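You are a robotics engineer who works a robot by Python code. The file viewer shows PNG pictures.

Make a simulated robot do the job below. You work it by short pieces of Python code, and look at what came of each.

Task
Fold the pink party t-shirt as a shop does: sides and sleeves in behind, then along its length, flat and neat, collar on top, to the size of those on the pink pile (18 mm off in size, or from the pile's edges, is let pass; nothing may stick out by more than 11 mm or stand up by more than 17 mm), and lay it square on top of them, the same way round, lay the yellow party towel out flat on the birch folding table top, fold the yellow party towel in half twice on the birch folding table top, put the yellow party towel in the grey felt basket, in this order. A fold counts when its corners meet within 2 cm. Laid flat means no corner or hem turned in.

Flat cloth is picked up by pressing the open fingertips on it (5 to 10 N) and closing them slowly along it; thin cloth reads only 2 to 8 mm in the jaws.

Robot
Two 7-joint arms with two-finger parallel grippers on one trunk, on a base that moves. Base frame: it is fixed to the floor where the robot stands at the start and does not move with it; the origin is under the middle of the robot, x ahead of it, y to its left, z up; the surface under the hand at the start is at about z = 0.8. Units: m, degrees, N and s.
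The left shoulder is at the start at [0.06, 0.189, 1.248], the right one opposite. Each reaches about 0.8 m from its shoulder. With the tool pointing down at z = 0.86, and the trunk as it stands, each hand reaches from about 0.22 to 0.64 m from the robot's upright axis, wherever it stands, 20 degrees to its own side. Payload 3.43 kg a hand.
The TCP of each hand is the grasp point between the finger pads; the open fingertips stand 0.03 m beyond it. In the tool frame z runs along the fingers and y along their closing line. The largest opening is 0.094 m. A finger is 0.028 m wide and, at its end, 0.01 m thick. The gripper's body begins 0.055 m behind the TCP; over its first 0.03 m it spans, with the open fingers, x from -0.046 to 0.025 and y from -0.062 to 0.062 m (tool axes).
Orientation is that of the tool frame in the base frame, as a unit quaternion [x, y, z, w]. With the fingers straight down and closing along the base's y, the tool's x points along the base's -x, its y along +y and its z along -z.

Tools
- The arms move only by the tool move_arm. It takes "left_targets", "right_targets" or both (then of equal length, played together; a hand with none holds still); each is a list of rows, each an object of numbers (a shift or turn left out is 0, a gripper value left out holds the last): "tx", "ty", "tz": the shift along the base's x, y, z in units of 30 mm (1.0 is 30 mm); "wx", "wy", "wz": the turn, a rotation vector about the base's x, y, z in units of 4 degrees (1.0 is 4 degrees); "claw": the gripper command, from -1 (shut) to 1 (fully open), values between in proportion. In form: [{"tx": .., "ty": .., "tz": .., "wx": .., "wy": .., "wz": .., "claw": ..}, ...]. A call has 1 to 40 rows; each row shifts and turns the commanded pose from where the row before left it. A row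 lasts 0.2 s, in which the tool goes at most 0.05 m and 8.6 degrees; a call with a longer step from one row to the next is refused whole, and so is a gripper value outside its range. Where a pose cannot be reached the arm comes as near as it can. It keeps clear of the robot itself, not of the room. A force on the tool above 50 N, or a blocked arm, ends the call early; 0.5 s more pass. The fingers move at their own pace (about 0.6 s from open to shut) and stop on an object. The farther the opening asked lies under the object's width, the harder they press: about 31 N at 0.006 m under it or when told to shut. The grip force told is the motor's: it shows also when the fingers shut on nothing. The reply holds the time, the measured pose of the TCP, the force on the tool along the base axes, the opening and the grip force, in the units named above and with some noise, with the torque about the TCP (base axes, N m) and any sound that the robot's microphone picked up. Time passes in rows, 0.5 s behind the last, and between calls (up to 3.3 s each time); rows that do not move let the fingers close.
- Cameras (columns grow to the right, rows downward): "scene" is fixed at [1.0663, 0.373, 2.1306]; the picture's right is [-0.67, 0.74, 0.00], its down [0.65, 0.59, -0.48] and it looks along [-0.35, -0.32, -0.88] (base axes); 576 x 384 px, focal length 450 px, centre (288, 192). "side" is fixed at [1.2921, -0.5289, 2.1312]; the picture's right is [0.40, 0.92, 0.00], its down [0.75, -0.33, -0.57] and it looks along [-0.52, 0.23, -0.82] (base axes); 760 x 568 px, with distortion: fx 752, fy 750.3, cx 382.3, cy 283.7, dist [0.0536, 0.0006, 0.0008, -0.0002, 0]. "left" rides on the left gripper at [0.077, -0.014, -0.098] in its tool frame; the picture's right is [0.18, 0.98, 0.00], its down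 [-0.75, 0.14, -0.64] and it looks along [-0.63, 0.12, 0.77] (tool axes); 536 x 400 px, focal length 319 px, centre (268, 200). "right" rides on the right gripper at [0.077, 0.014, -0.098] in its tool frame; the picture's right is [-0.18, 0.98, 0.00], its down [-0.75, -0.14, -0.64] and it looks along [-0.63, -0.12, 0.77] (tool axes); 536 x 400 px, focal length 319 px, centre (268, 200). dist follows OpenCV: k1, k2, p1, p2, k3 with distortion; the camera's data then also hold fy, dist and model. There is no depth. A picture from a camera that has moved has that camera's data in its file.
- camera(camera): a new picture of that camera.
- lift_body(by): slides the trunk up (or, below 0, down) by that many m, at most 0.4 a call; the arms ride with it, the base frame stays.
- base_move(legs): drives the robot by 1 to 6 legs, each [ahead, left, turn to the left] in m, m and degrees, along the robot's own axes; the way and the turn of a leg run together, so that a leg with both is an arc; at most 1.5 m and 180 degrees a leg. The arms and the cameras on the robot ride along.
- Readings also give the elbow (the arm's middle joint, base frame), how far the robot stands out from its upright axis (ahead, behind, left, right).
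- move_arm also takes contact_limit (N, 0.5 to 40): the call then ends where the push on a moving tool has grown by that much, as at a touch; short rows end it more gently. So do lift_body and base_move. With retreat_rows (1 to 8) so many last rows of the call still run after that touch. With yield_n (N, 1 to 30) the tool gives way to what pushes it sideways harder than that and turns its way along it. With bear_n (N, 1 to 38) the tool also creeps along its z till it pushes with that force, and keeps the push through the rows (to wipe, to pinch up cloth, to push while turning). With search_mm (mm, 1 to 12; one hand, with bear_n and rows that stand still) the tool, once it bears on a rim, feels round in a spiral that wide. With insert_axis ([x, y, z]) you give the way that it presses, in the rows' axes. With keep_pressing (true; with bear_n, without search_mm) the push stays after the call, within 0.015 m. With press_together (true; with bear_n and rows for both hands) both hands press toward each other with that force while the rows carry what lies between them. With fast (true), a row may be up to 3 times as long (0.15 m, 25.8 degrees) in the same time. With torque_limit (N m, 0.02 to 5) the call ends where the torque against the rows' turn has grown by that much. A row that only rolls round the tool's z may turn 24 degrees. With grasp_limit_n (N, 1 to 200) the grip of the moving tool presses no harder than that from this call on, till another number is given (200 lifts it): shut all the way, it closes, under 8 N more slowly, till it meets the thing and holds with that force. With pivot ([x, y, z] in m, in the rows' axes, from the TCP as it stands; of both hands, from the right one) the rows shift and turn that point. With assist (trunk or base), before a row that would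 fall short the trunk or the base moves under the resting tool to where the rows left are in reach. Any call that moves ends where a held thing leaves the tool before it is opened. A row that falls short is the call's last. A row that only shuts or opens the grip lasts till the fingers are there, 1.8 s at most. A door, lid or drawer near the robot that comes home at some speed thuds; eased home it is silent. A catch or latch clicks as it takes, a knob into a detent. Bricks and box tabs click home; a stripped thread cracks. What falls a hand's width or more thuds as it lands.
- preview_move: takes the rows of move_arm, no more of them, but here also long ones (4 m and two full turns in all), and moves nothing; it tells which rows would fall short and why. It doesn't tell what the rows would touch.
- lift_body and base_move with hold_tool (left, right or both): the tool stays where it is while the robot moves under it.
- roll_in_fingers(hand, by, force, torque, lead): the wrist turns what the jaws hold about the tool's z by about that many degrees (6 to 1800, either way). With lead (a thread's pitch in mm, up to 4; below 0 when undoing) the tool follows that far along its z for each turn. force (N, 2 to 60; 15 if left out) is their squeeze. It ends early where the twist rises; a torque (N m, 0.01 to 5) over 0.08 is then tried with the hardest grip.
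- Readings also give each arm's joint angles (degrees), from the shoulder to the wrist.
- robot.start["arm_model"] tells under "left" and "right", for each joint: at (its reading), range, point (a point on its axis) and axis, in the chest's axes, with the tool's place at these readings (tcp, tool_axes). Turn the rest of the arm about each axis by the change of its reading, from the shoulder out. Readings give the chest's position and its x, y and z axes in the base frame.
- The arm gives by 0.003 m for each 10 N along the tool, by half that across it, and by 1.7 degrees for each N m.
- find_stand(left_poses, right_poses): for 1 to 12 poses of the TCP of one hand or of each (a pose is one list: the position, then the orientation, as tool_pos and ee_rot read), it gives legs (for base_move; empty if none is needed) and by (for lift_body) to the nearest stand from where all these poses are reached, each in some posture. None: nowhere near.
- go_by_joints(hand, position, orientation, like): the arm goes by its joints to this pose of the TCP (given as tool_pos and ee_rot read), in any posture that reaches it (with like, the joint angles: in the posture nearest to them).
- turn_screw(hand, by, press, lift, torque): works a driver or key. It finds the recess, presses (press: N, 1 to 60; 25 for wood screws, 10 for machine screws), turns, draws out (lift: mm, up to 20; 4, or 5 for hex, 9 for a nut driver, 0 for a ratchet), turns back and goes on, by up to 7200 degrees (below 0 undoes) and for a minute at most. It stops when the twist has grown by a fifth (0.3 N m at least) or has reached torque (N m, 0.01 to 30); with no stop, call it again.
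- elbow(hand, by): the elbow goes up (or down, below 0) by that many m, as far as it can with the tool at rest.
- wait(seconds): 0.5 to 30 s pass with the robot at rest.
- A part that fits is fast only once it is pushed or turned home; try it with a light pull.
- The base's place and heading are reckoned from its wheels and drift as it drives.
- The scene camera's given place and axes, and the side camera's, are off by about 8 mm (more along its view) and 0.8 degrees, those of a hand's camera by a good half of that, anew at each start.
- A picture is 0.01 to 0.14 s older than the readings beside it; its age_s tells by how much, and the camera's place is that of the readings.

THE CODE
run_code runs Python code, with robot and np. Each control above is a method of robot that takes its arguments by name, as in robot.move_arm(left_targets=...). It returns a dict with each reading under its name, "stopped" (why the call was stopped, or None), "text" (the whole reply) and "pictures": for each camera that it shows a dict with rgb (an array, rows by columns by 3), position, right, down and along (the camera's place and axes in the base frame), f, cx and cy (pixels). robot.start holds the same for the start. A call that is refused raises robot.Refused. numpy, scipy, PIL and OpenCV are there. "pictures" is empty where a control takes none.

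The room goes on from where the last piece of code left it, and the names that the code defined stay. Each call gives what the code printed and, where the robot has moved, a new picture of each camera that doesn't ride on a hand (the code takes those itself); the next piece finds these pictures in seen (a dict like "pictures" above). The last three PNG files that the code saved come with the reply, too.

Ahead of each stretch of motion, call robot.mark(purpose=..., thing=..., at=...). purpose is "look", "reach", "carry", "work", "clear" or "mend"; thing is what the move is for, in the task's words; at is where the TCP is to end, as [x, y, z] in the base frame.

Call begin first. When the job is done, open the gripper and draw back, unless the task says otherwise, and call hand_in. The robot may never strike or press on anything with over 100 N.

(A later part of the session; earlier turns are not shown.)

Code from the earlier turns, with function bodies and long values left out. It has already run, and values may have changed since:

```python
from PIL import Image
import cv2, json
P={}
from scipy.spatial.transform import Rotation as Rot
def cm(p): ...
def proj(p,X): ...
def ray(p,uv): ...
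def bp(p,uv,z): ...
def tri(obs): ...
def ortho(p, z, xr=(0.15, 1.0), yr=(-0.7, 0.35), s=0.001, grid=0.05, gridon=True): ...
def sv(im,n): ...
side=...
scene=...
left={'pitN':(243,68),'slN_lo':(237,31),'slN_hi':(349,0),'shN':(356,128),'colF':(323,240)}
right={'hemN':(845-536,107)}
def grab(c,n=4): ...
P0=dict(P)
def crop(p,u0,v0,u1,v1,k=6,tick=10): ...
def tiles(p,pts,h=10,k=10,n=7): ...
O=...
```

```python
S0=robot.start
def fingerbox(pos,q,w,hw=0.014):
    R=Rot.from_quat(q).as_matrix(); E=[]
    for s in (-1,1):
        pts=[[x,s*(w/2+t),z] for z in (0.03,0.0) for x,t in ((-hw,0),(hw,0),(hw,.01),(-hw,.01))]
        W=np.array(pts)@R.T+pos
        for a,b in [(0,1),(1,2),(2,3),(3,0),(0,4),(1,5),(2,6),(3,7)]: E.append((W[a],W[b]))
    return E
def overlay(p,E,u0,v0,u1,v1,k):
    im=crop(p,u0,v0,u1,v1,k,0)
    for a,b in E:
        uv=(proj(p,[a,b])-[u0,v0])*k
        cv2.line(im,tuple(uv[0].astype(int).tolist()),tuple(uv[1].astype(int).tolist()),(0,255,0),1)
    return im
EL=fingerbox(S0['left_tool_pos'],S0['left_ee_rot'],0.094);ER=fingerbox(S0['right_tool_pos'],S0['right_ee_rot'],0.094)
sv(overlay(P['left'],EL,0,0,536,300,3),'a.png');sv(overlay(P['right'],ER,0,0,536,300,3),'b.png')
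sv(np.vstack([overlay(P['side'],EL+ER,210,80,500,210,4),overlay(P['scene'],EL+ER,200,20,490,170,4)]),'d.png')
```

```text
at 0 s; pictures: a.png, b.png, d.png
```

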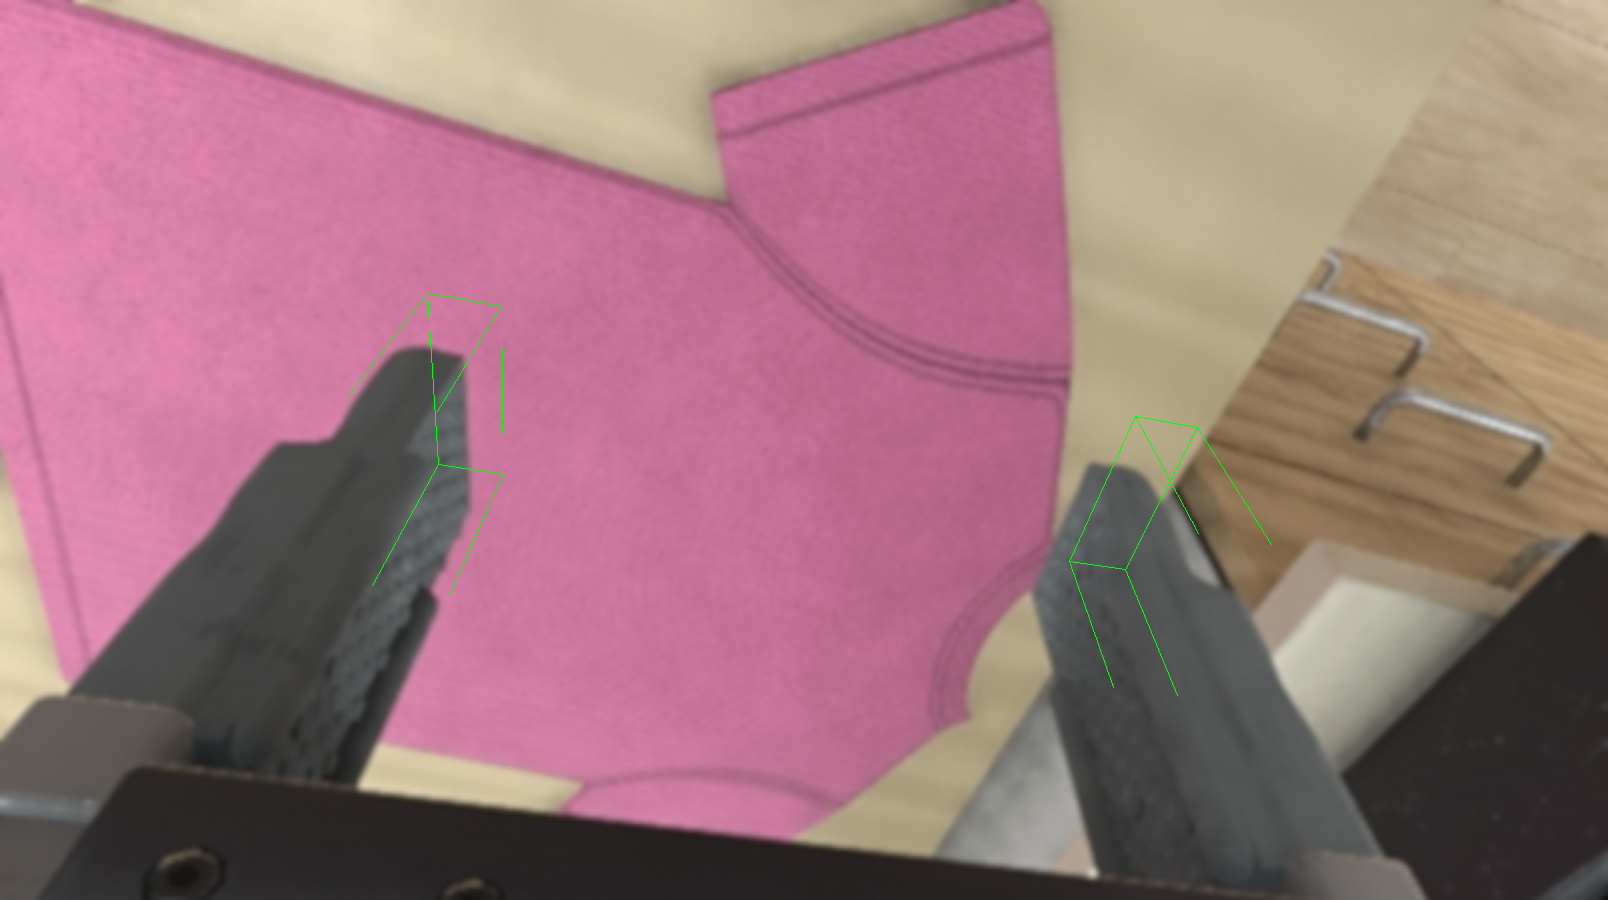

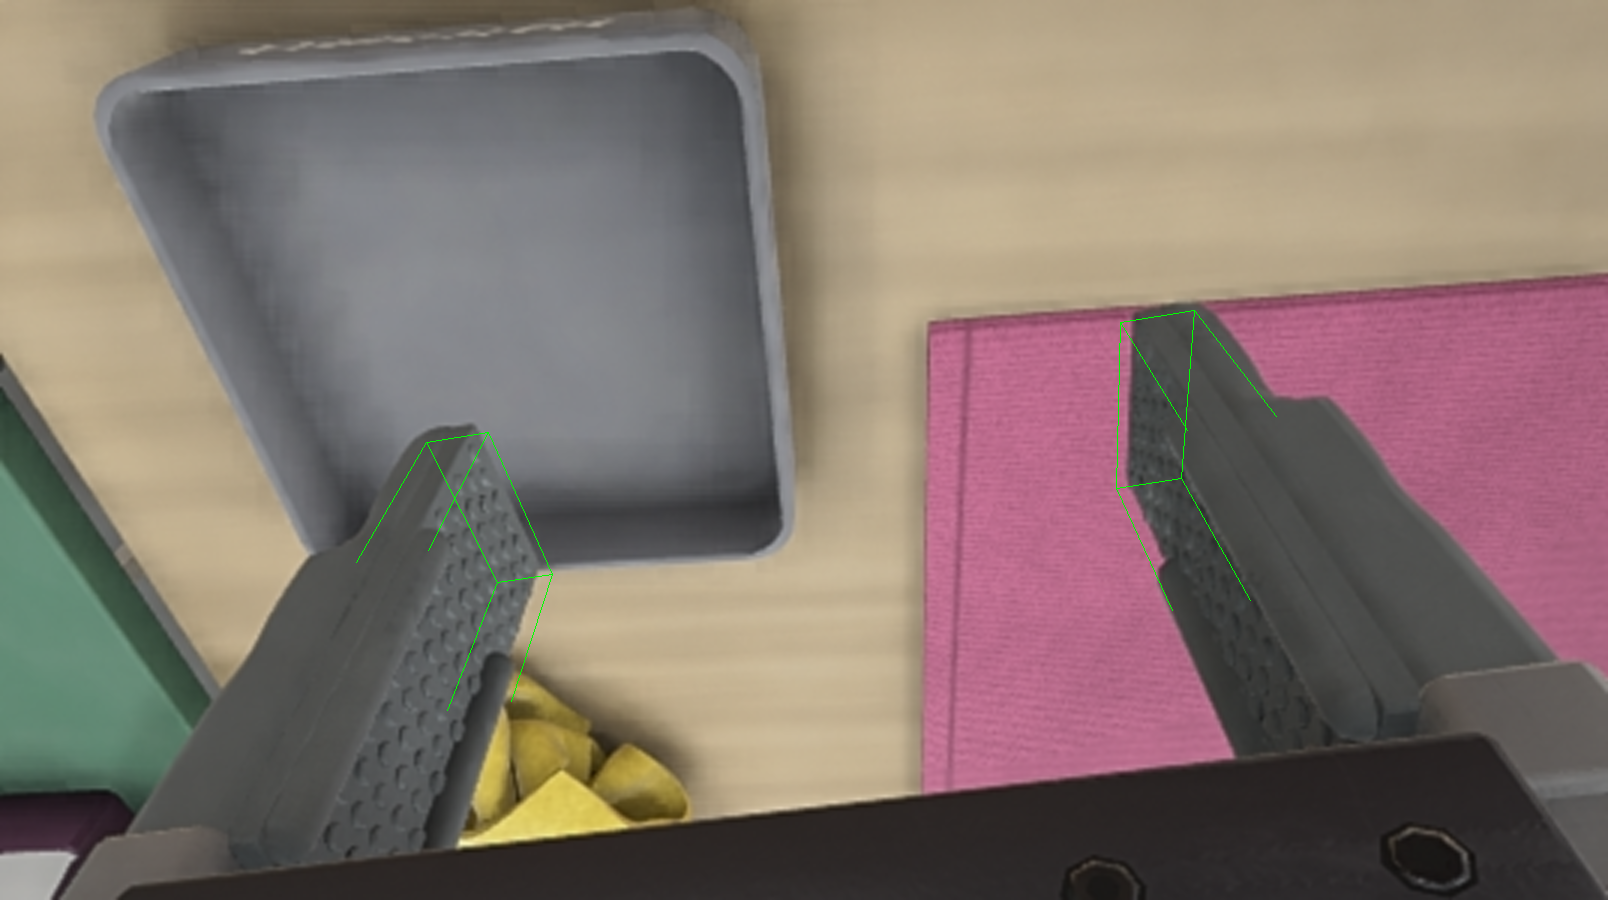

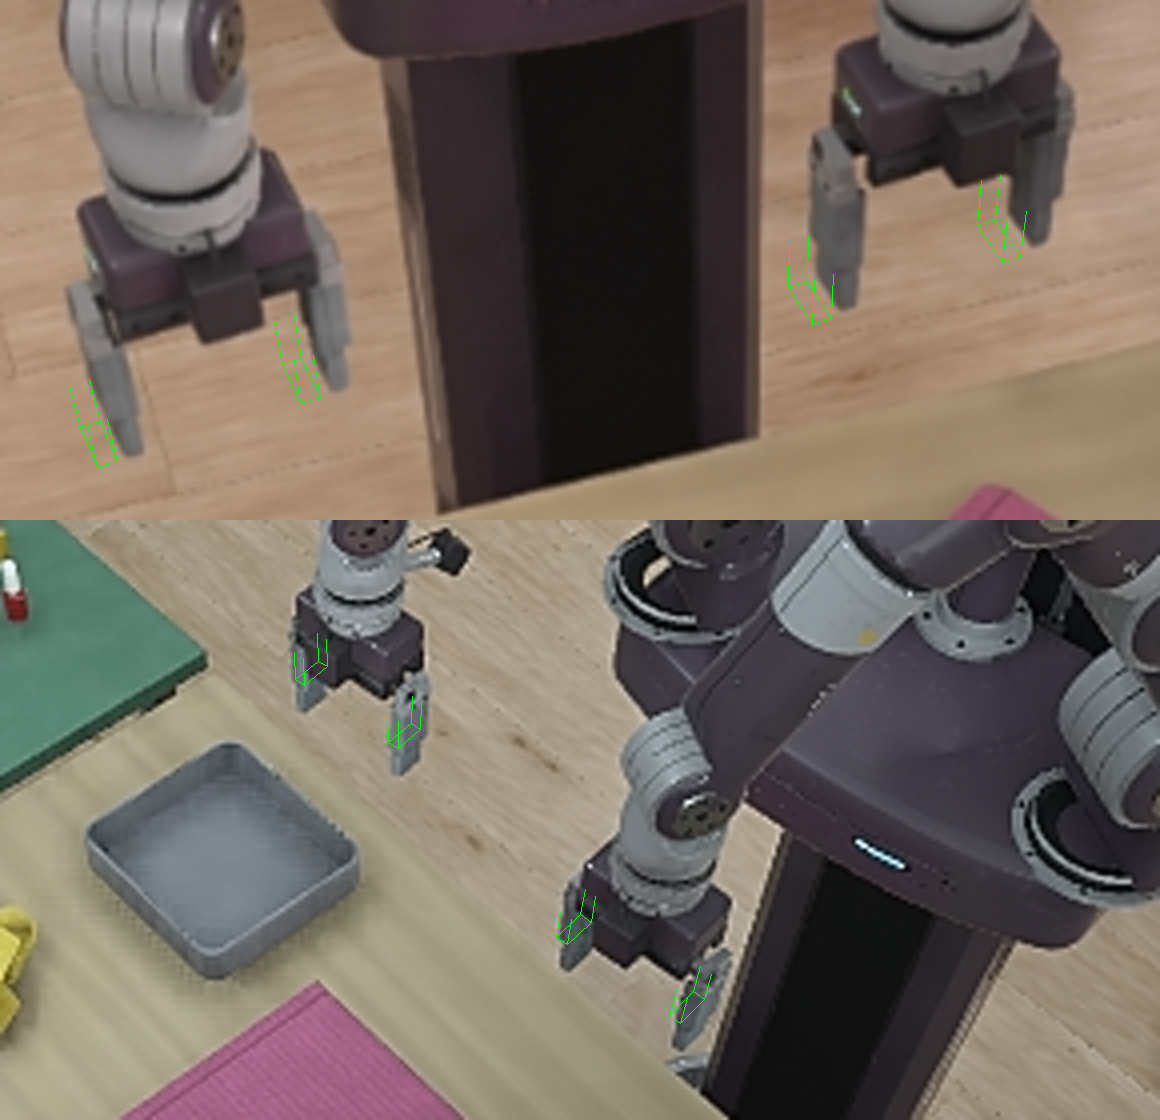

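```python
from scipy.optimize import least_squares
CAL={c:np.zeros(6) for c in ['scene','side','left','right']}
def corr(p,c,v=None):
    v=CAL[c] if v is None else v
    R=np.array([p['right'],p['down'],p['along']],float)   # correction given in camera axes
    q=dict(p); q['position']=np.array(p['position'])+v[:3]@R
    R2=Rot.from_rotvec(v[3:]).as_matrix()@R
    q['right'],q['down'],q['along']=R2
    return q
O['side'].update(hemN=(310.2,274.6),hemF=(357,424.2),pitN=(436.8,242.4),slN_lo=(425.8,230.5),colN=(546.6,262.2),colF=(569.7,304),slF_lo=(500.3,400.8),pitF=(500.8,383),tFL=(660.2,440),shN=(509.0,232.9),shF=(570.7,348.7))
O['scene'].update(hemF=(198.4,192.3),pitN=(335.8,187.0),colN=(352.9,253),colF=(326.6,275.7),shN=(364.1,224.2),shF=(293.0,285.2),tNL=(422.6,204.0),tFL=(251.5,356))
L3={'pitN':(728,204),'slN_lo':(711,95),'shN':(1070,382),'colF':(971,719),'pitF':(585,783),'shF':(843,805),'slF_lo':(560,811)}
O['left']={k:tuple(np.array(v)/3) for k,v in L3.items()}
O['right']={'hemN':(929/3,322/3)}
flat=['hemN','hemF','pitN','slN_lo','colN','colF','slF_lo','pitF','tNL','tFL','shN','shF']
def toolpt(pos,q,v): return np.array(pos)+Rot.from_quat(q).apply(v)
LP,LQ,RP,RQ=S0['left_tool_pos'],S0['left_ee_rot'],S0['right_tool_pos'],S0['right_ee_rot']
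KN=[] # (picture, cam, hand, pos, quat, toolpoint(w), uv, sigma)
for c,d in [('side',dict(Rm=(243.3,194.2),Rp=(294.3,178),Lm=(421.3,157.6),Lp=(469.3,141.6))),('scene',dict(Rm=(275.6,68),Rp=(299.5,83.5),Lm=(341.6,132.2),Lp=(369.5,152)))]:
    for k,uv in d.items():
        KN.append((P0[c],c,k[0],(LP if k[0]=='L' else RP),(LQ if k[0]=='L' else RQ),(-0.0135,(1 if k[1]=='p' else -1),0.005,0.03),uv,0.6))
for c,h,pos,q,d in [('left','L',LP,LQ,[(464,356),(470,510),(1089,464),(1033,592)]),('right','R',RP,RQ,[(474,425),(538,572),(1133,312),(1127,472)])]:
    for uv,(x,s) in zip(d,[(.0135,-1),(-.0135,-1),(.0135,1),(-.0135,1)]):
        KN.append((P0[c],c,h,pos,q,(x,s,0,0.03),np.array(uv)/3,2))
cams=['scene','side','left','right']
ZT=None
def res(x):
    r=[];C={c:x[6*i:6*i+6] for i,c in enumerate(cams)}
    zt=x[24]; hw=x[25]; off={'L':x[26:29],'R':x[29:32]}; pts=x[32:].reshape(-1,2)
    for c in cams:
        s=(np.array([.008,.008,.015]),np.radians(.6)) if c in cams[:2] else (np.array([.004,.004,.006]),np.radians(.4))
        r+=list(C[c][:3]/s[0])+list(C[c][3:]/s[1])
    r+=[(zt-0.8)/0.02 if ZT is None else (zt-ZT)/0.002,(hw-0.047)/0.001]+list(x[26:32]/0.002)
    for c in cams:
        q=corr(P0[c],c,C[c])
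        if c in cams[2:]: q['position']=q['position']+off[c[0].upper()]
        for i,k in enumerate(flat):
            if k in O[c]: r+=list((proj(q,[*pts[i],zt+(0 if k[0]=='t' else 0.002)])[0]-O[c][k])/(0.5 if c in cams[:2] else 1.0))
    for p,c,h,pos,qq,(tx,s,t,tz),uv,sg in KN:
        X=toolpt(pos,qq,[tx,s*(hw+t),tz])+(off[h] if c in cams[:2] else 0)
        r+=list((proj(corr(p,c,C[c]),X)[0]-uv)/sg)
    return np.array(r)
x0=np.r_[np.zeros(24),0.8,0.047,np.zeros(6),np.array([bp(P0['side'],O['side'][k],0.8)[0,:2] for k in flat]).ravel()]
sol=least_squares(res,x0,x_scale=0.01);x=sol.x
print(sol.cost,np.round(sol.fun,1))
cov=np.linalg.inv(sol.jac.T@sol.jac)
for i,c in enumerate(cams): CAL[c]=x[6*i:6*i+6]; print(c,np.round(CAL[c][:3]*1e3,1),np.round(np.degrees(CAL[c][3:]),2))
print('zt',x[24],np.sqrt(cov[24,24]),x[25],x[26:32])
SH={k:x[32:].reshape(-1,2)[i] for i,k in enumerate(flat)}
for k in SH: print(k,np.round(SH[k],4))
Q={c:corr(P0[c],c) for c in cams}
for n,a,b in [('yel',(223,453),(153.2,139)),('teal',(238,461.5),(151.2,146.8)),('white',(247,472),(147.2,152.6)),('purple',(243.5,487),(139.5,154.6)),('orange',(234.5,503.8),(130.2,154.6))]:
    print(n,tri([(Q['side'],a),(Q['scene'],b)]))
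```

```text
23.70658231135845 [-0.7 -0.4 -0.5 -1.  -0.3  0.5 -0.  -0.1  0.1  0.4  0.9 -0.7  1.8 -1.3
 -0.9 -0.1  0.9  0.6 -0.  -0.2  0.6  1.6 -0.4 -0.7  0.1  0.7 -0.9  0.1
 -1.   0.8  0.1  0.8  1.1 -0.1  0.1 -0.  -0.2  0.3  0.3  0.2  0.  -0.2
  0.2  0.1  0.8  0.8  0.1 -0.1 -0.8  0.1 -0.7 -0.4  0.2  0.2  0.3  0.5
 -0.7 -0.3 -0.   0.1  0.1 -1.  -0.7  1.2  0.1  0.1 -0.2  0.4  0.2 -0.5
 -0.1 -0.1  0.2 -0.8  0.4 -0.4  0.5  1.1 -0.7  0.5 -0.5  0.4  0.8 -0.4
  0.3 -0.3 -2.1  0.8  0.1  0.6 -0.1 -1.4  0.8 -0.   0.4  1.1  0.3  0.6
  0.7 -0.1 -0.1 -0.1  0.1 -0.7 -0.  -1.1 -0.8 -0.1 -0.8 -0.3 -0.1 -0.3
  0.5  0.3  0.5 -0.2 -0.1 -0.2 -0.3  0.3 -0.2  0.1  0.1 -0.9 -0.1 -0.5
 -0.1  0.3]
scene [-5.4 -3.5 -7.8] [-0.63 -0.18  0.3 ]
side [-0.2 -0.9  2.1] [ 0.22  0.55 -0.4 ]
left [ 7.2 -5.4 -5.4] [-0.05  0.38  0.24]
right [-0.1 -0.6  3.8] [ 0.63 -0.17 -0.26]
zt 0.8021278181559403 0.002373683347415736 0.047683669293816094 [-0.00176307  0.00011105 -0.00190994  0.00169803  0.00020864  0.00166063]
hemN [ 0.3604 -0.3087]
hemF [ 0.7239 -0.3494]
pitN [ 0.3929 -0.0194]
slN_lo [ 0.3548 -0.0293]
colN [0.541  0.1731]
colF [0.6546 0.1604]
slF_lo [ 0.7907 -0.0781]
pitF [ 0.7578 -0.0592]
tNL [0.2456 0.2356]
tFL [0.9784 0.1537]
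shN [0.4378 0.1384]
shF [0.7471 0.1048]
yel (array([ 0.70131879, -0.59443706,  0.8589016 ]), [0.0006, 0.0006])
teal (array([ 0.7265859 , -0.57495957,  0.85725754]), [0.0006, 0.0006])
white (array([ 0.75119417, -0.5663406 ,  0.85693969]), [0.0006, 0.0006])
purple (array([ 0.77391136, -0.58000564,  0.85583782]), [0.0006, 0.0006])
orange (array([ 0.79569385, -0.60277162,  0.85647228]), [0.0004, 0.0004])
at 0 s; pictures: none, as the robot has not moved
```

```python
def G(c,n=3): return corr(grab(c,n),c)
kw=dict(xr=(0.6,0.92),yr=(-0.75,-0.40),s=0.0004,grid=0.02)
sv(np.hstack([ortho(Q['side'],0.857,**kw),ortho(Q['scene'],0.857,**kw)]),'a.png')
sv(ortho(Q['side'],0.802,s=0.0007),'b.png')
# table frame
u=(SH['pitN']-SH['hemN']+SH['pitF']-SH['hemF']);u/=np.linalg.norm(u)
print('shirt axis',u,np.degrees(np.arctan2(u[0],u[1])))
w=np.array([u[1],-u[0]])
org=(SH['hemN']+SH['hemF'])/2
for k in SH: print(k,np.round([(SH[k]-org)@w,(SH[k]-org)@u],4))
for k in ['slN_hi','slF_hi']:
    a=bp(Q['side'],O['side'][k],0.804)[0,:2];print(k,a,np.round([(a-org)@w,(a-org)@u],4))
print('org',org,'tableedge',bp(Q['side'],[(128,255),(505.5,164),(660,440),(300,548)],0.802))
# column: front edges of the dark strip
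for n,a,b in [('led',(358.5,77),(420,103))]: print(n,tri([(Q['side'],a),(Q['scene'],b)]))
def plane_of(p,a,b):
    t,v=ray(p,[a,b]);n=np.cross(v[0],v[1]);return n/np.linalg.norm(n),t
for nm,s1,s2 in [('stripR',((338.5,94),(345.5,201)),((406,107),(383,162))),('stripL',((381,86),(384,193)),((433.5,119),(406,170)))]:
    n1,t1=plane_of(Q['side'],*s1);n2,t2=plane_of(Q['scene'],*s2)
    for z in (0.6,0.9): print(nm,z,np.linalg.solve(np.array([n1[:2],n2[:2]]),[n1@t1-n1[2]*z,n2@t2-n2[2]*z]))
```

```text
shirt axis [0.11380322 0.99350331] 6.53460130301043
hemN [-0.1829 -0.0005]
hemF [0.1829 0.0005]
pitN [-0.1835  0.2907]
slN_lo [-0.2202  0.2766]
colN [-0.0583  0.4988]
colF [0.056  0.4991]
slF_lo [0.2184 0.2777]
pitF [0.1835 0.2927]
tNL [-0.3589  0.5273]
tFL [0.3784 0.5293]
shN [-0.1569  0.4525]
shF [0.1543 0.4544]
slN_hi [0.30581115 0.08258837] [-0.2817  0.3821]
slF_hi [0.8653203  0.01952974] [0.2814 0.3831]
org [ 0.54215048 -0.32907434] tableedge [[ 0.14595079 -0.6545642   0.802     ]
 [ 0.24646848  0.23487055  0.802     ]
 [ 0.97837861  0.15279071  0.802     ]
 [ 0.89352907 -0.52586592  0.802     ]]
led (array([-0.06544684, -0.00252982,  0.886116  ]), [0.0199, 0.0199])
stripR 0.6 [-0.08633475 -0.06208366]
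stripR 0.9 [-0.09779342 -0.05497113]
stripL 0.6 [-0.07924759  0.05466861]
stripL 0.9 [-0.10495336  0.06254738]
at 0 s; pictures: a.png, b.png
```

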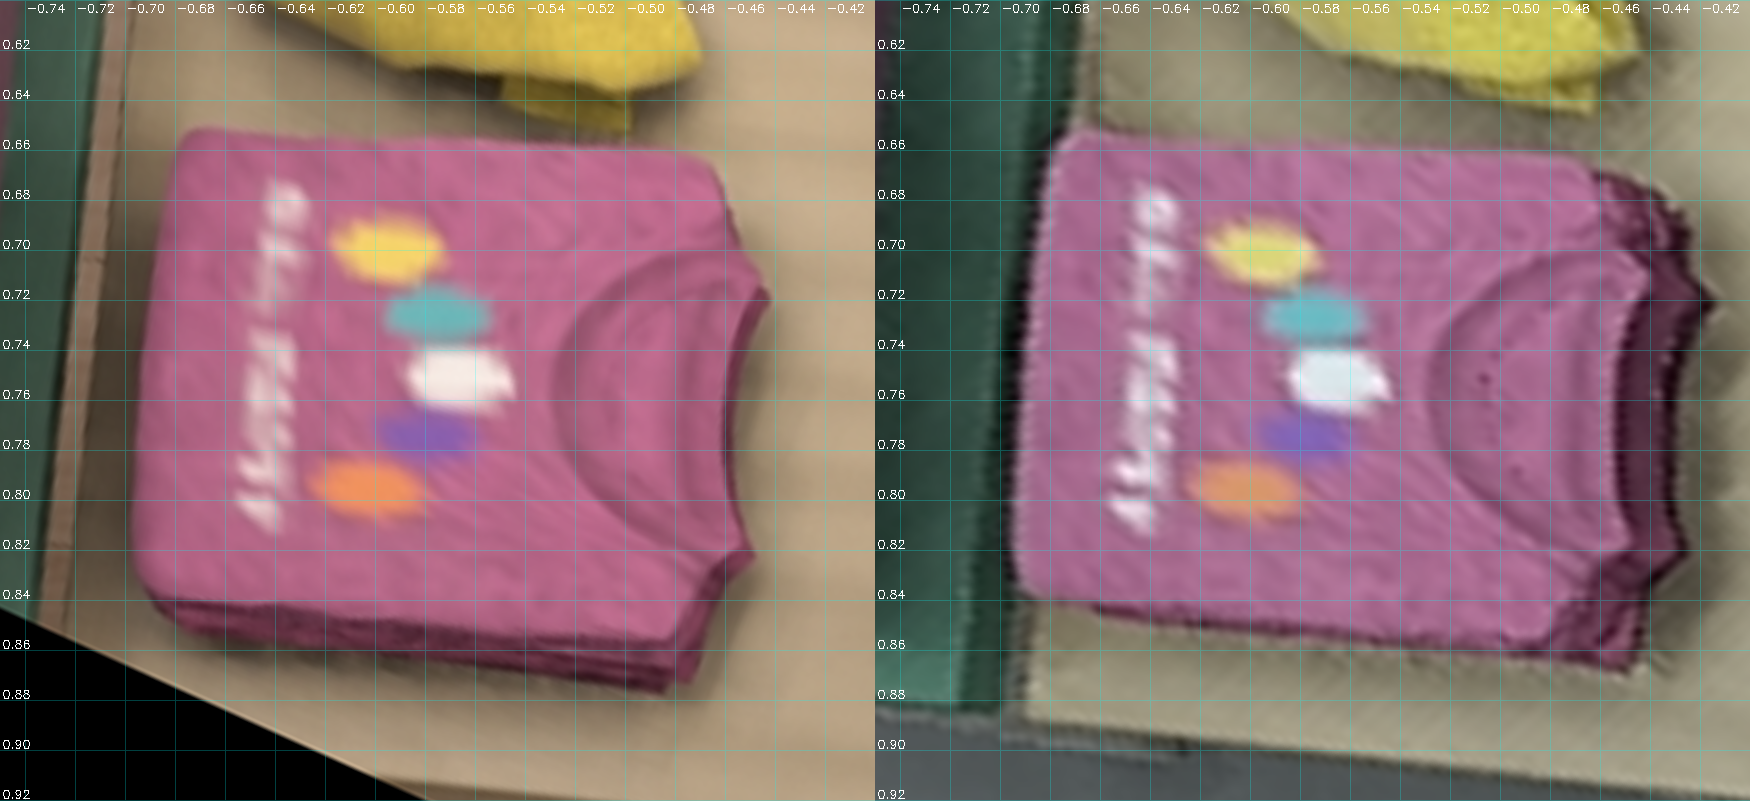

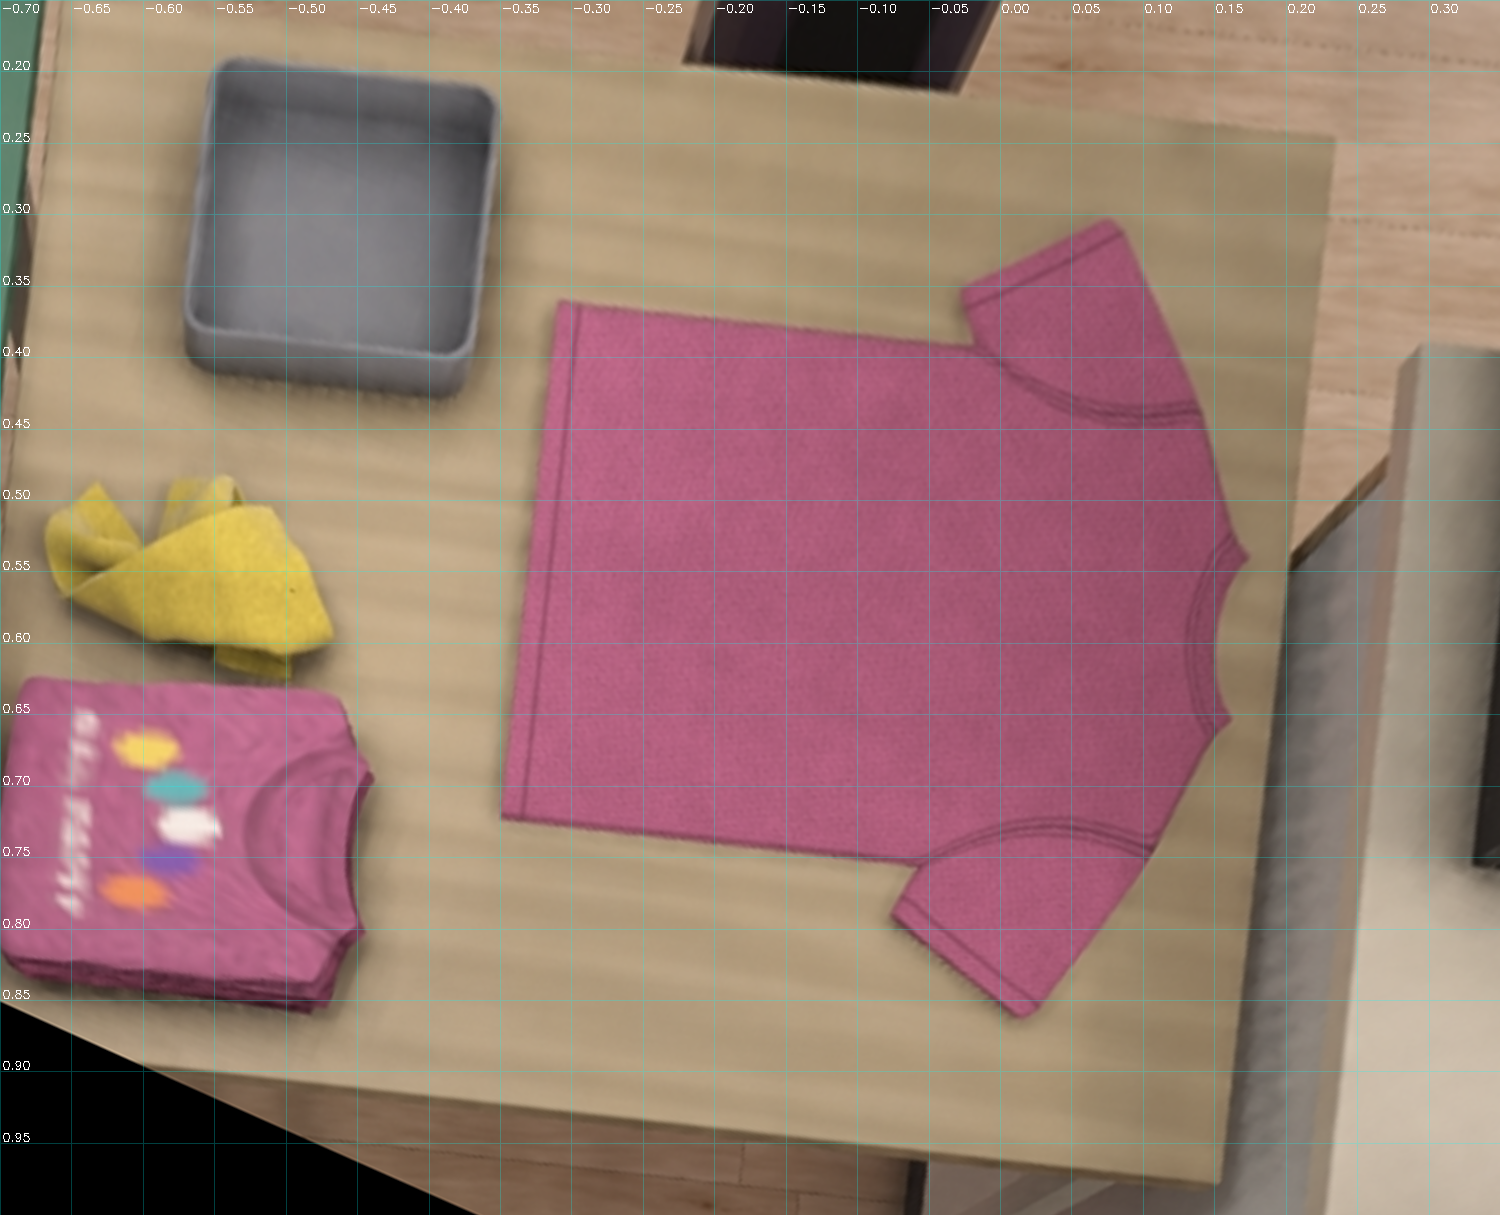

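```python
from scipy.spatial.transform import Slerp
ZT=0.802
print('leg foot',bp(Q['side'],(557,549),0.0), [( (bp(Q['side'],(557,549),0.0)[0,:2]-org)@a) for a in (w,u)])
UU=u.copy(); WW=w.copy(); ORG=org.copy(); TH=-np.degrees(np.arctan2(u[0],u[1]))
def W(a,b,h=0): return np.r_[ORG+a*WW+b*UU,ZT+h]      # table frame (across, along, height) -> world
def Tb(X): X=np.asarray(X); return np.array([(X[:2]-ORG)@WW,(X[:2]-ORG)@UU,X[2]-ZT])
R0=Rot.from_quat([0,1,0,0])
def ori(yaw=0,tilt=0,roll=0):
    # yaw in table frame; tilt>0: fingers point toward the tool's front (away from the robot at yaw 0); roll>0: toward +y
    return Rot.from_euler('z',TH+yaw,degrees=True)*Rot.from_euler('y',-tilt,degrees=True)*Rot.from_euler('x',roll,degrees=True)*R0
ST={k:v for k,v in robot.start.items() if k not in('pictures','arm_model')}
OFF={'left':np.array([-0.0018,0.0001,0]),'right':np.array([0.0017,0.0002,0])}   # true - told
CLAW={'left':1.0,'right':1.0}
def upd(r):
    ST.update({k:v for k,v in r.items() if k!='pictures'}); return r
def cur(h): return np.array(ST[h+'_tool_pos'],float),Rot.from_quat(ST[h+'_ee_rot'])
def tip(h):
    p,R=cur(h); return p+R.apply([0,0,0.03])+OFF[h]
def tcp(h,tp,R): return np.asarray(tp)-R.apply([0,0,0.03])-OFF[h]
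def cl(wd): return float(np.clip(wd/0.094*2-1,-1,1))
def rows_of(h,poses,start=None):
    p,R=cur(h) if start is None else start; rows=[]
    for tp,R2,wd in poses:
        p2=tcp(h,tp,R2); d=(p2-p)/0.03; rv=np.degrees((R2*R.inv()).as_rotvec())/4
        row=dict(tx=d[0],ty=d[1],tz=d[2],wx=rv[0],wy=rv[1],wz=rv[2]); row={k:float(v) for k,v in row.items()}
        if wd is not None: row['claw']=cl(wd)
        rows.append(row); p,R=p2,R2
    return rows
def show(r=None):
    if r is not None and r.get('stopped'): print('STOPPED',r['stopped'])
    for h in ('left','right'):
        print(h,'tip',np.round(Tb(tip(h)),4),'F',ST[h+'_force'],'w',ST[h+'_grip_width'],'gf',ST[h+'_gripper_force'],'J',ST[h+'_joint angles'])
    print('t',ST.get('time_s'),'base',ST['robot x, y, heading'],'chest',ST['chest position'])
def pv(L=None,Rr=None):
    kw={}
    if L: kw['left_targets']=rows_of('left',L)
    if Rr: kw['right_targets']=rows_of('right',Rr)
    return robot.preview_move(**kw)
for b in (0,0.08):
  for t in (0,-15,-30):
    print(b,t,pv([(W(-0.25-b,0.35,0.0),ori(30),None),(W(-0.1-b,0.35,0.12),ori(0,t/2),None),(W(0.05-b,0.35,0.015),ori(-30,t),None)],
      [(W(-0.178-b,0.035,0),ori(0),None),(W(-0.1-b,0.035,0.07),ori(0,t/2),None),(W(-0.02-b,0.035,0.015),ori(0,t),None)])['text'])
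```

```text
leg foot [[0.94032385 0.11978251 0.        ]] [np.float64(0.34450520766398024), np.float64(0.49125417718405245)]
0 0 left hand would fall short: row 3 (row 3: joint 6 at its end (1 is at the shoulder); short by 0.047 m and 8.0 degrees; no clear posture reaches the last pose from here; it does with the base 0.1 m ahead and 0.0 to the left; it does with the tool turned by [-18.0, -24.0, 0.0] degrees about the base axes; with assist the robot looks for a place from which the rows are in reach)
0 -15 left hand would fall short: row 3 (row 3: joint 6 at its end (1 is at the shoulder); short by 0.129 m and 21.0 degrees; no clear posture reaches the last pose from here; it does with the base 0.2 m ahead and 0.0 to the left; with assist the robot looks for a place from which the rows are in reach)
right hand would fall short: row 3 (row 3: joint 6 at its end (1 is at the shoulder); short by 0.01 m and 1.0 degrees; no clear posture reaches the last pose from here; it does with the base 0.1 m ahead and 0.0 to the left; it does with the tool turned by [9.0, -12.0, -3.0] degrees about the base axes; with assist the robot looks for a place from which the rows are in reach)
0 -30 left hand would fall short: row 3 (row 3: joint 6 at its end (1 is at the shoulder); short by 0.189 m and 33.0 degrees; no clear posture reaches the last pose from here; it does with the base 0.3 m ahead and 0.0 to the left; with assist the robot looks for a place from which the rows are in reach)
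right hand would fall short: row 3 (row 3: joint 6 at its end (1 is at the shoulder); short by 0.068 m and 9.0 degrees; no clear posture reaches the last pose from here; it does with the base 0.2 m ahead and 0.0 to the left; it does with the tool turned by [-3.0, -30.0, 0.0] degrees about the base axes; with assist the robot looks for a place from which the rows are in reach)
0.08 0 every row is in reach
0.08 -15 left hand would fall short: row 3 (row 3: joint 6 at its end (1 is at the shoulder); short by 0.054 m and 9.0 degrees; no clear posture reaches the last pose from here; it does with the base 0.1 m ahead and 0.0 to the left; it does with the tool turned by [4.0, -29.0, -5.0] degrees about the base axes; with assist the robot looks for a place from which the rows are in reach)
0.08 -30 left hand would fall short: row 3 (row 3: joint 6 at its end (1 is at the shoulder); short by 0.129 m and 23.0 degrees; no clear posture reaches the last pose from here; it does with the base 0.2 m ahead and 0.0 to the left; with assist the robot looks for a place from which the rows are in reach)
right hand would fall short: row 3 (row 3: joint 6 at its end (1 is at the shoulder); short by 0.024 m and 3.0 degrees; no clear posture reaches the last pose from here; it does with the base 0.1 m ahead and 0.0 to the left; it does with the tool turned by [8.0, -12.0, -5.0] degrees about the base axes; with assist the robot looks for a place from which the rows are in reach)
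at 0 s; pictures: scene, side
```

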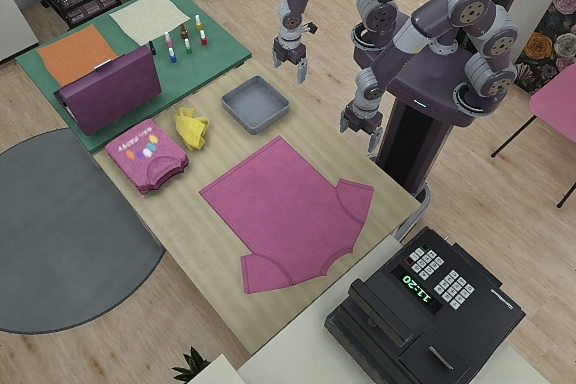

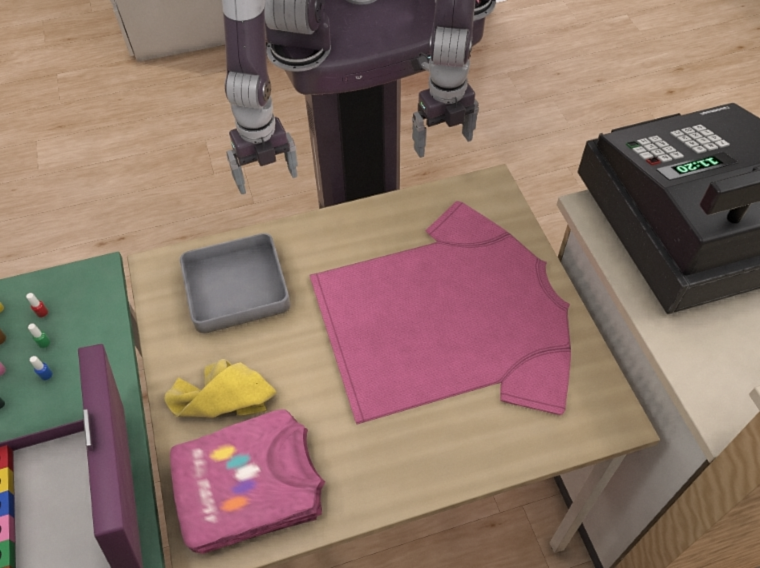

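```python
def base_now():
    b=ST['robot x, y, heading']; return np.array([b[0],b[1],0.]),b[2]
def emu(poses,stand,dz=0):
    # stand=(w,u,heading rel. table); map poses as if the robot stood there
    b,hd=base_now(); s=W(stand[0],stand[1]); s[2]=0
    Rr=Rot.from_euler('z',hd-(TH+stand[2]),degrees=True)
    return [(Rr.apply(tp-s)+b-[0,0,dz],Rr*R,wd) for tp,R,wd in poses]
def pvs(L,Rr,stand,dz=0):
    t=pv(emu(L,stand,dz) if L else None,emu(Rr,stand,dz) if Rr else None)['text']
    import re
    return re.sub(r'; (no clear|it does|with assist)[^\n]*',')',t)
print(Tb(np.r_[base_now()[0]]))
for sw in (-0.48,-0.44,-0.40,-0.36):
  for t in (0,-15):
    print(sw,t,pvs([(W(-0.25,0.35,0.03),ori(30),None),(W(-0.25,0.35,0.0),ori(30),None),(W(-0.1,0.35,0.12),ori(0,t/2),None),(W(0.05,0.35,0.015),ori(-30,t),None)],
      [(W(-0.178,0.035,0.03),ori(0),None),(W(-0.178,0.035,0),ori(0),None),(W(-0.1,0.035,0.07),ori(0,t),None),(W(-0.02,0.035,0.015),ori(0,2*t),None)],(sw,0.18,0)))
print('far')
for sw in (-0.40,-0.36,-0.32):
  for t in (0,15):
    print(sw,t,pvs([(W(0.25,0.35,0.03),ori(-30,t),None),(W(0.25,0.35,0.0),ori(-30,t),None),(W(0.1,0.35,0.12),ori(0,30),None),(W(-0.05,0.35,0.015),ori(30,45),None)],
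      [(W(0.178,0.035,0.03),ori(0),None),(W(0.178,0.035,0),ori(0),None),(W(0.1,0.035,0.07),ori(0,30),None),(W(0.02,0.035,0.015),ori(0,45),None)],(sw,0.18,0)))
```

```text
[-0.58116457  0.26395074 -0.802     ]
-0.48 0 every row is in reach
-0.48 -15 left hand would fall short: row 3, 4 (row 3: the arm can't take that pose from this posture; short by 0.058 m and 9.0 degrees; another posture of the arm reaches the last pose)
right hand would fall short: row 4 (row 4: joint 6 at its end (1 is at the shoulder); short by 0.024 m and 3.0 degrees)
-0.44 0 left hand would fall short: row 1, 2, 3 (row 1: the arm would meet the robot's body; short by 0.15 m and 14.0 degrees; another posture of the arm reaches the last pose)
right hand would fall short: row 1 (row 1: the arm would meet the robot's body; short by 0.126 m and 0.0 degrees; another posture of the arm reaches the last pose)
-0.44 -15 left hand would fall short: row 1, 2, 3 (row 1: the arm would meet the robot's body; short by 0.15 m and 14.0 degrees; another posture of the arm reaches the last pose)
right hand would fall short: row 1, 3, 4 (row 1: the arm would meet the robot's body; short by 0.126 m and 0.0 degrees)
-0.4 0 left hand would fall short: row 1, 2, 3 (row 1: the arm would meet the robot's body; short by 0.202 m and 17.0 degrees; another posture of the arm reaches the last pose)
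right hand would fall short: row 1, 2, 3, 4 (row 1: the arm would meet the robot's body; short by 0.156 m and 0.0 degrees; another posture of the arm reaches the last pose)
-0.4 -15 left hand would fall short: row 1, 2, 3 (row 1: the arm would meet the robot's body; short by 0.202 m and 17.0 degrees; another posture of the arm reaches the last pose)
right hand would fall short: row 1, 2, 3, 4 (row 1: the arm would meet the robot's body; short by 0.156 m and 0.0 degrees; another posture of the arm reaches the last pose)
-0.36 0 left hand would fall short: row 1, 2, 3 (row 1: the arm would meet the robot's body; short by 0.243 m and 20.0 degrees; another posture of the arm reaches the last pose)
right hand would fall short: row 1, 2, 3, 4 (row 1: the arm would meet the robot's body; short by 0.162 m and 0.0 degrees; another posture of the arm reaches the last pose)
-0.36 -15 left hand would fall short: row 1, 2, 3 (row 1: the arm would meet the robot's body; short by 0.243 m and 20.0 degrees; another posture of the arm reaches the last pose)
right hand would fall short: row 1, 2, 3, 4 (row 1: the arm would meet the robot's body; short by 0.162 m and 0.0 degrees; another posture of the arm reaches the last pose)
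far
-0.4 0 left hand would fall short: row 1, 2 (row 1: joint 6 at its end (1 is at the shoulder); short by 0.035 m and 3.0 degrees; another posture of the arm reaches the last pose)
right hand would fall short: row 3, 4 (row 3: joint 3 at its end (1 is at the shoulder); short by 0.015 m and 4.0 degrees; another posture of the arm reaches the last pose)
-0.4 15 right hand would fall short: row 3, 4 (row 3: joint 3 at its end (1 is at the shoulder); short by 0.014 m and 4.0 degrees; another posture of the arm reaches the last pose)
-0.36 0 left hand would fall short: row 4 (row 4: the arm would meet the robot's body; short by 0.028 m and 5.0 degrees; the last pose is in reach with the trunk moved by 0.05 m)
right hand would fall short: row 3, 4 (row 3: joint 3 at its end (1 is at the shoulder); short by 0.029 m and 8.0 degrees; another posture of the arm reaches the last pose)
-0.36 15 left hand would fall short: row 3, 4 (row 3: joint 3, 5 at its end (1 is at the shoulder); short by 0.023 m and 4.0 degrees; the last pose is in reach with the trunk moved by 0.05 m)
right hand would fall short: row 3, 4 (row 3: joint 3 at its end (1 is at the shoulder); short by 0.027 m and 7.0 degrees; another posture of the arm reaches the last pose)
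-0.32 0 left hand would fall short: row 4 (row 4: the arm would meet the robot's body; short by 0.09 m and 16.0 degrees; the last pose is in reach with the trunk moved by 0.05 m)
right hand would fall short: row 3, 4 (row 3: joint 3 at its end (1 is at the shoulder); short by 0.043 m and 11.0 degrees; another posture of the arm reaches the last pose)
-0.32 15 left hand would fall short: row 3, 4 (row 3: joint 3, 5 at its end (1 is at the shoulder); short by 0.04 m and 7.0 degrees; the last pose is in reach with the trunk moved by 0.05 m)
right hand would fall short: row 3, 4 (row 3: joint 3 at its end (1 is at the shoulder); short by 0.043 m and 12.0 degrees; another posture of the arm reaches the last pose)
at 0 s; pictures: scene, side
```

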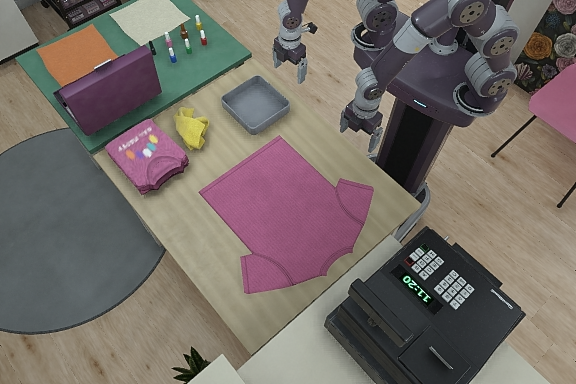

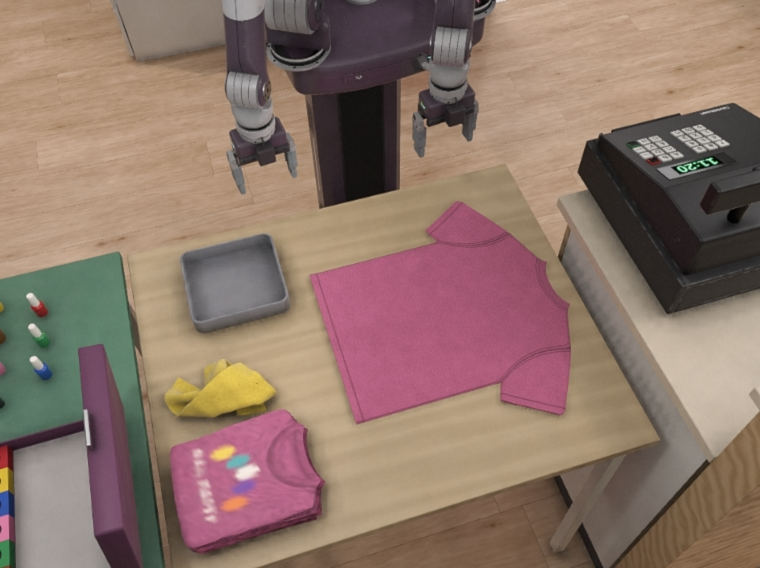

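```python
sv(crop(Q['scene'],350,130,470,260,8),'a.png')
for z in (0.05,0.15,0.25,0.35):
    print(z,np.round(bp(Q['scene'],[(430,193),(428,205),(415,225),(402,240),(368,156),(425,184)],z)[:,:2],3).tolist())
print(W(-0.325,0.49))
```

```text
0.05 [[-0.302, 0.153], [-0.234, 0.186], [-0.092, 0.202], [0.021, 0.201], [-0.266, -0.234], [-0.33, 0.102]]
0.15 [[-0.236, 0.164], [-0.172, 0.195], [-0.037, 0.21], [0.071, 0.209], [-0.202, -0.205], [-0.263, 0.115]]
0.25 [[-0.171, 0.174], [-0.11, 0.204], [0.019, 0.218], [0.121, 0.217], [-0.138, -0.176], [-0.196, 0.128]]
0.35 [[-0.105, 0.184], [-0.047, 0.212], [0.075, 0.226], [0.171, 0.225], [-0.074, -0.147], [-0.129, 0.141]]
[0.27502548 0.19472833 0.802     ]
at 0 s; pictures: a.png
```

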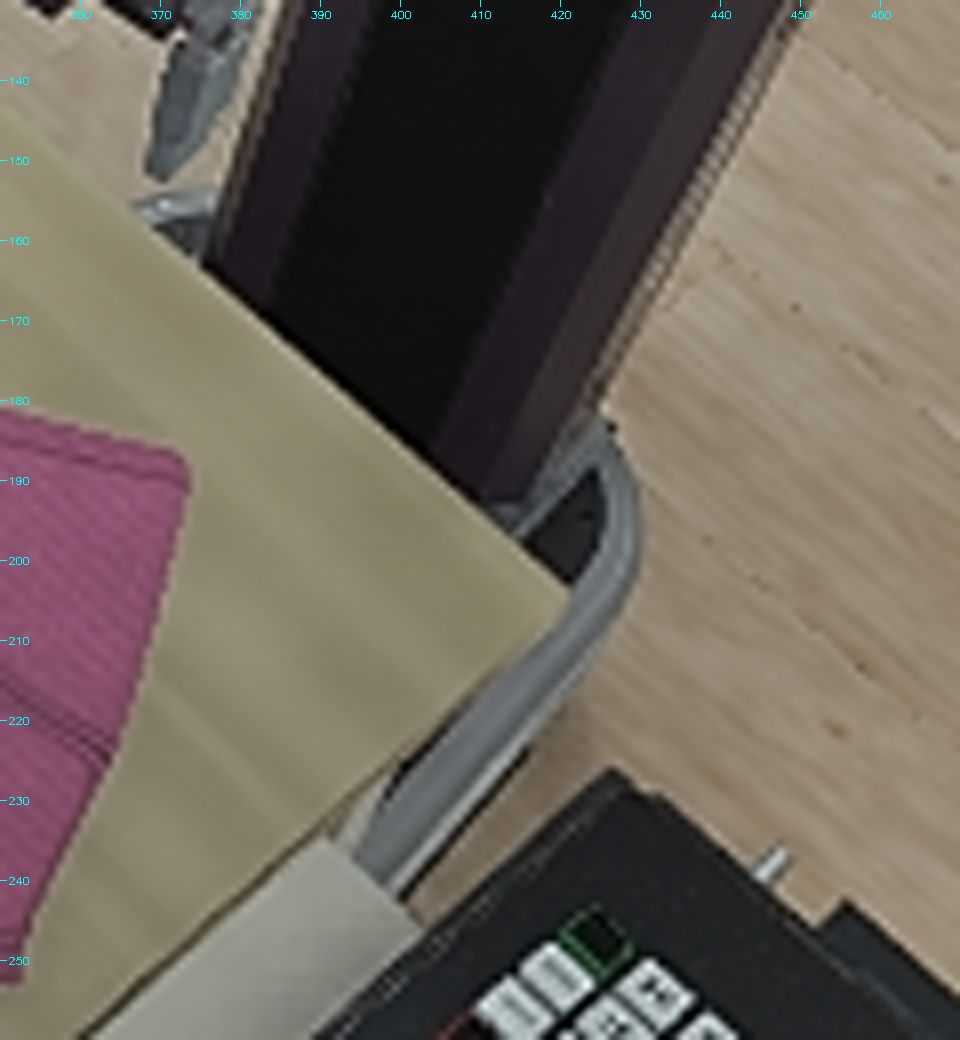

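```python
def drive_to(stand,**kw):
    b,hd=base_now(); s=W(stand[0],stand[1]); s[2]=0
    d=Rot.from_euler('z',-hd,degrees=True).apply(s-b)
    r=upd(robot.base_move(legs=[[float(d[0]),float(d[1]),float(TH+stand[2]-hd)]],**kw)); return r
robot.mark(purpose='reach',thing='pink party t-shirt',at=[float(a) for a in W(-0.25,0.35,0.03)])
r=drive_to((-0.492,0.18,0)); print(r['text']); show(r); print(Tb(base_now()[0]))
def ovl(c,u0,v0,u1,v1,k,p=None):
    p=G(c) if p is None else p; E=[]
    for h in ('left','right'):
        pos,R=cur(h); E+=fingerbox(pos+OFF[h],R.as_quat(),ST[h+'_grip_width']+0.0014)
    return overlay(p,E,u0,v0,u1,v1,k)
def tipview(hs=('left','right'),k=8,hw=45):
    rowsI=[]
    for c in ('side','scene'):
        p=G(c); T=[]
        for h in hs:
            kk=k if c=='side' else int(k*1.5); hh=hw*k//kk
            uv=proj(p,tip(h))[0].astype(int); uv=np.clip(uv,[hh,hh],[p['rgb'].shape[1]-hh,p['rgb'].shape[0]-hh])
            T.append(cv2.resize(ovl(c,uv[0]-hh,uv[1]-hh,uv[0]+hh,uv[1]+hh,kk,p),(2*hw*k,2*hw*k))[hw*k//4:-hw*k//4])
        rowsI.append(np.hstack(T))
    return np.vstack(rowsI)
sv(tipview(),'a.png')
```

```text
time_s: 1.9
left_tool_pos: [0.424, -0.1366, 1.0914]
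left_ee_rot: [0.056, 0.998, 0.003, 0.0]
left_force: [0.0, -0.3, 0.3]
left_ft_torque: [0.04, 0.02, -0.01]
left_grip_width: 0.0939
left_gripper_force: 0.1
left_joint angles: [-33.0, 21.8, 12.1, 114.3, -0.6, 32.0, 33.5]
left_elbow: [0.2898, -0.0271, 1.508]
right_tool_pos: [0.3035, -0.4679, 1.057]
right_ee_rot: [0.058, 0.998, 0.004, -0.004]
right_force: [0.4, 0.0, -0.1]
right_ft_torque: [0.0, 0.05, -0.02]
right_grip_width: 0.0939
right_gripper_force: 0.0
right_joint angles: [36.3, 6.0, 33.0, 122.4, 0.1, 19.2, -36.3]
right_elbow: [0.2168, -0.3882, 1.5082]
trunk travel left (down, up): [-0.82, 0.17]
robot x, y, heading: [0.0744, -0.0973, -6.4]
stands out: [0.4, 0.26, 0.28, 0.41]
chest position: [0.0738, -0.0972, 1.2481]
chest axes: [[0.9936, -0.1128, -0.0007], [0.1128, 0.9936, 0.0007], [0.0006, -0.0008, 1.0]]
left tip [-0.1411  0.1779  0.2594] F [0.0, -0.3, 0.3] w 0.0939 gf 0.1 J [-33.0, 21.8, 12.1, 114.3, -0.6, 32.0, 33.5]
right tip [-0.2199 -0.1645  0.225 ] F [0.4, 0.0, -0.1] w 0.0939 gf 0.0 J [36.3, 6.0, 33.0, 122.4, 0.1, 19.2, -36.3]
t 1.9 base [0.0744, -0.0973, -6.4] chest [0.0738, -0.0972, 1.2481]
[-0.49108832  0.17703706 -0.802     ]
at 2 s; pictures: scene, side, a.png
```

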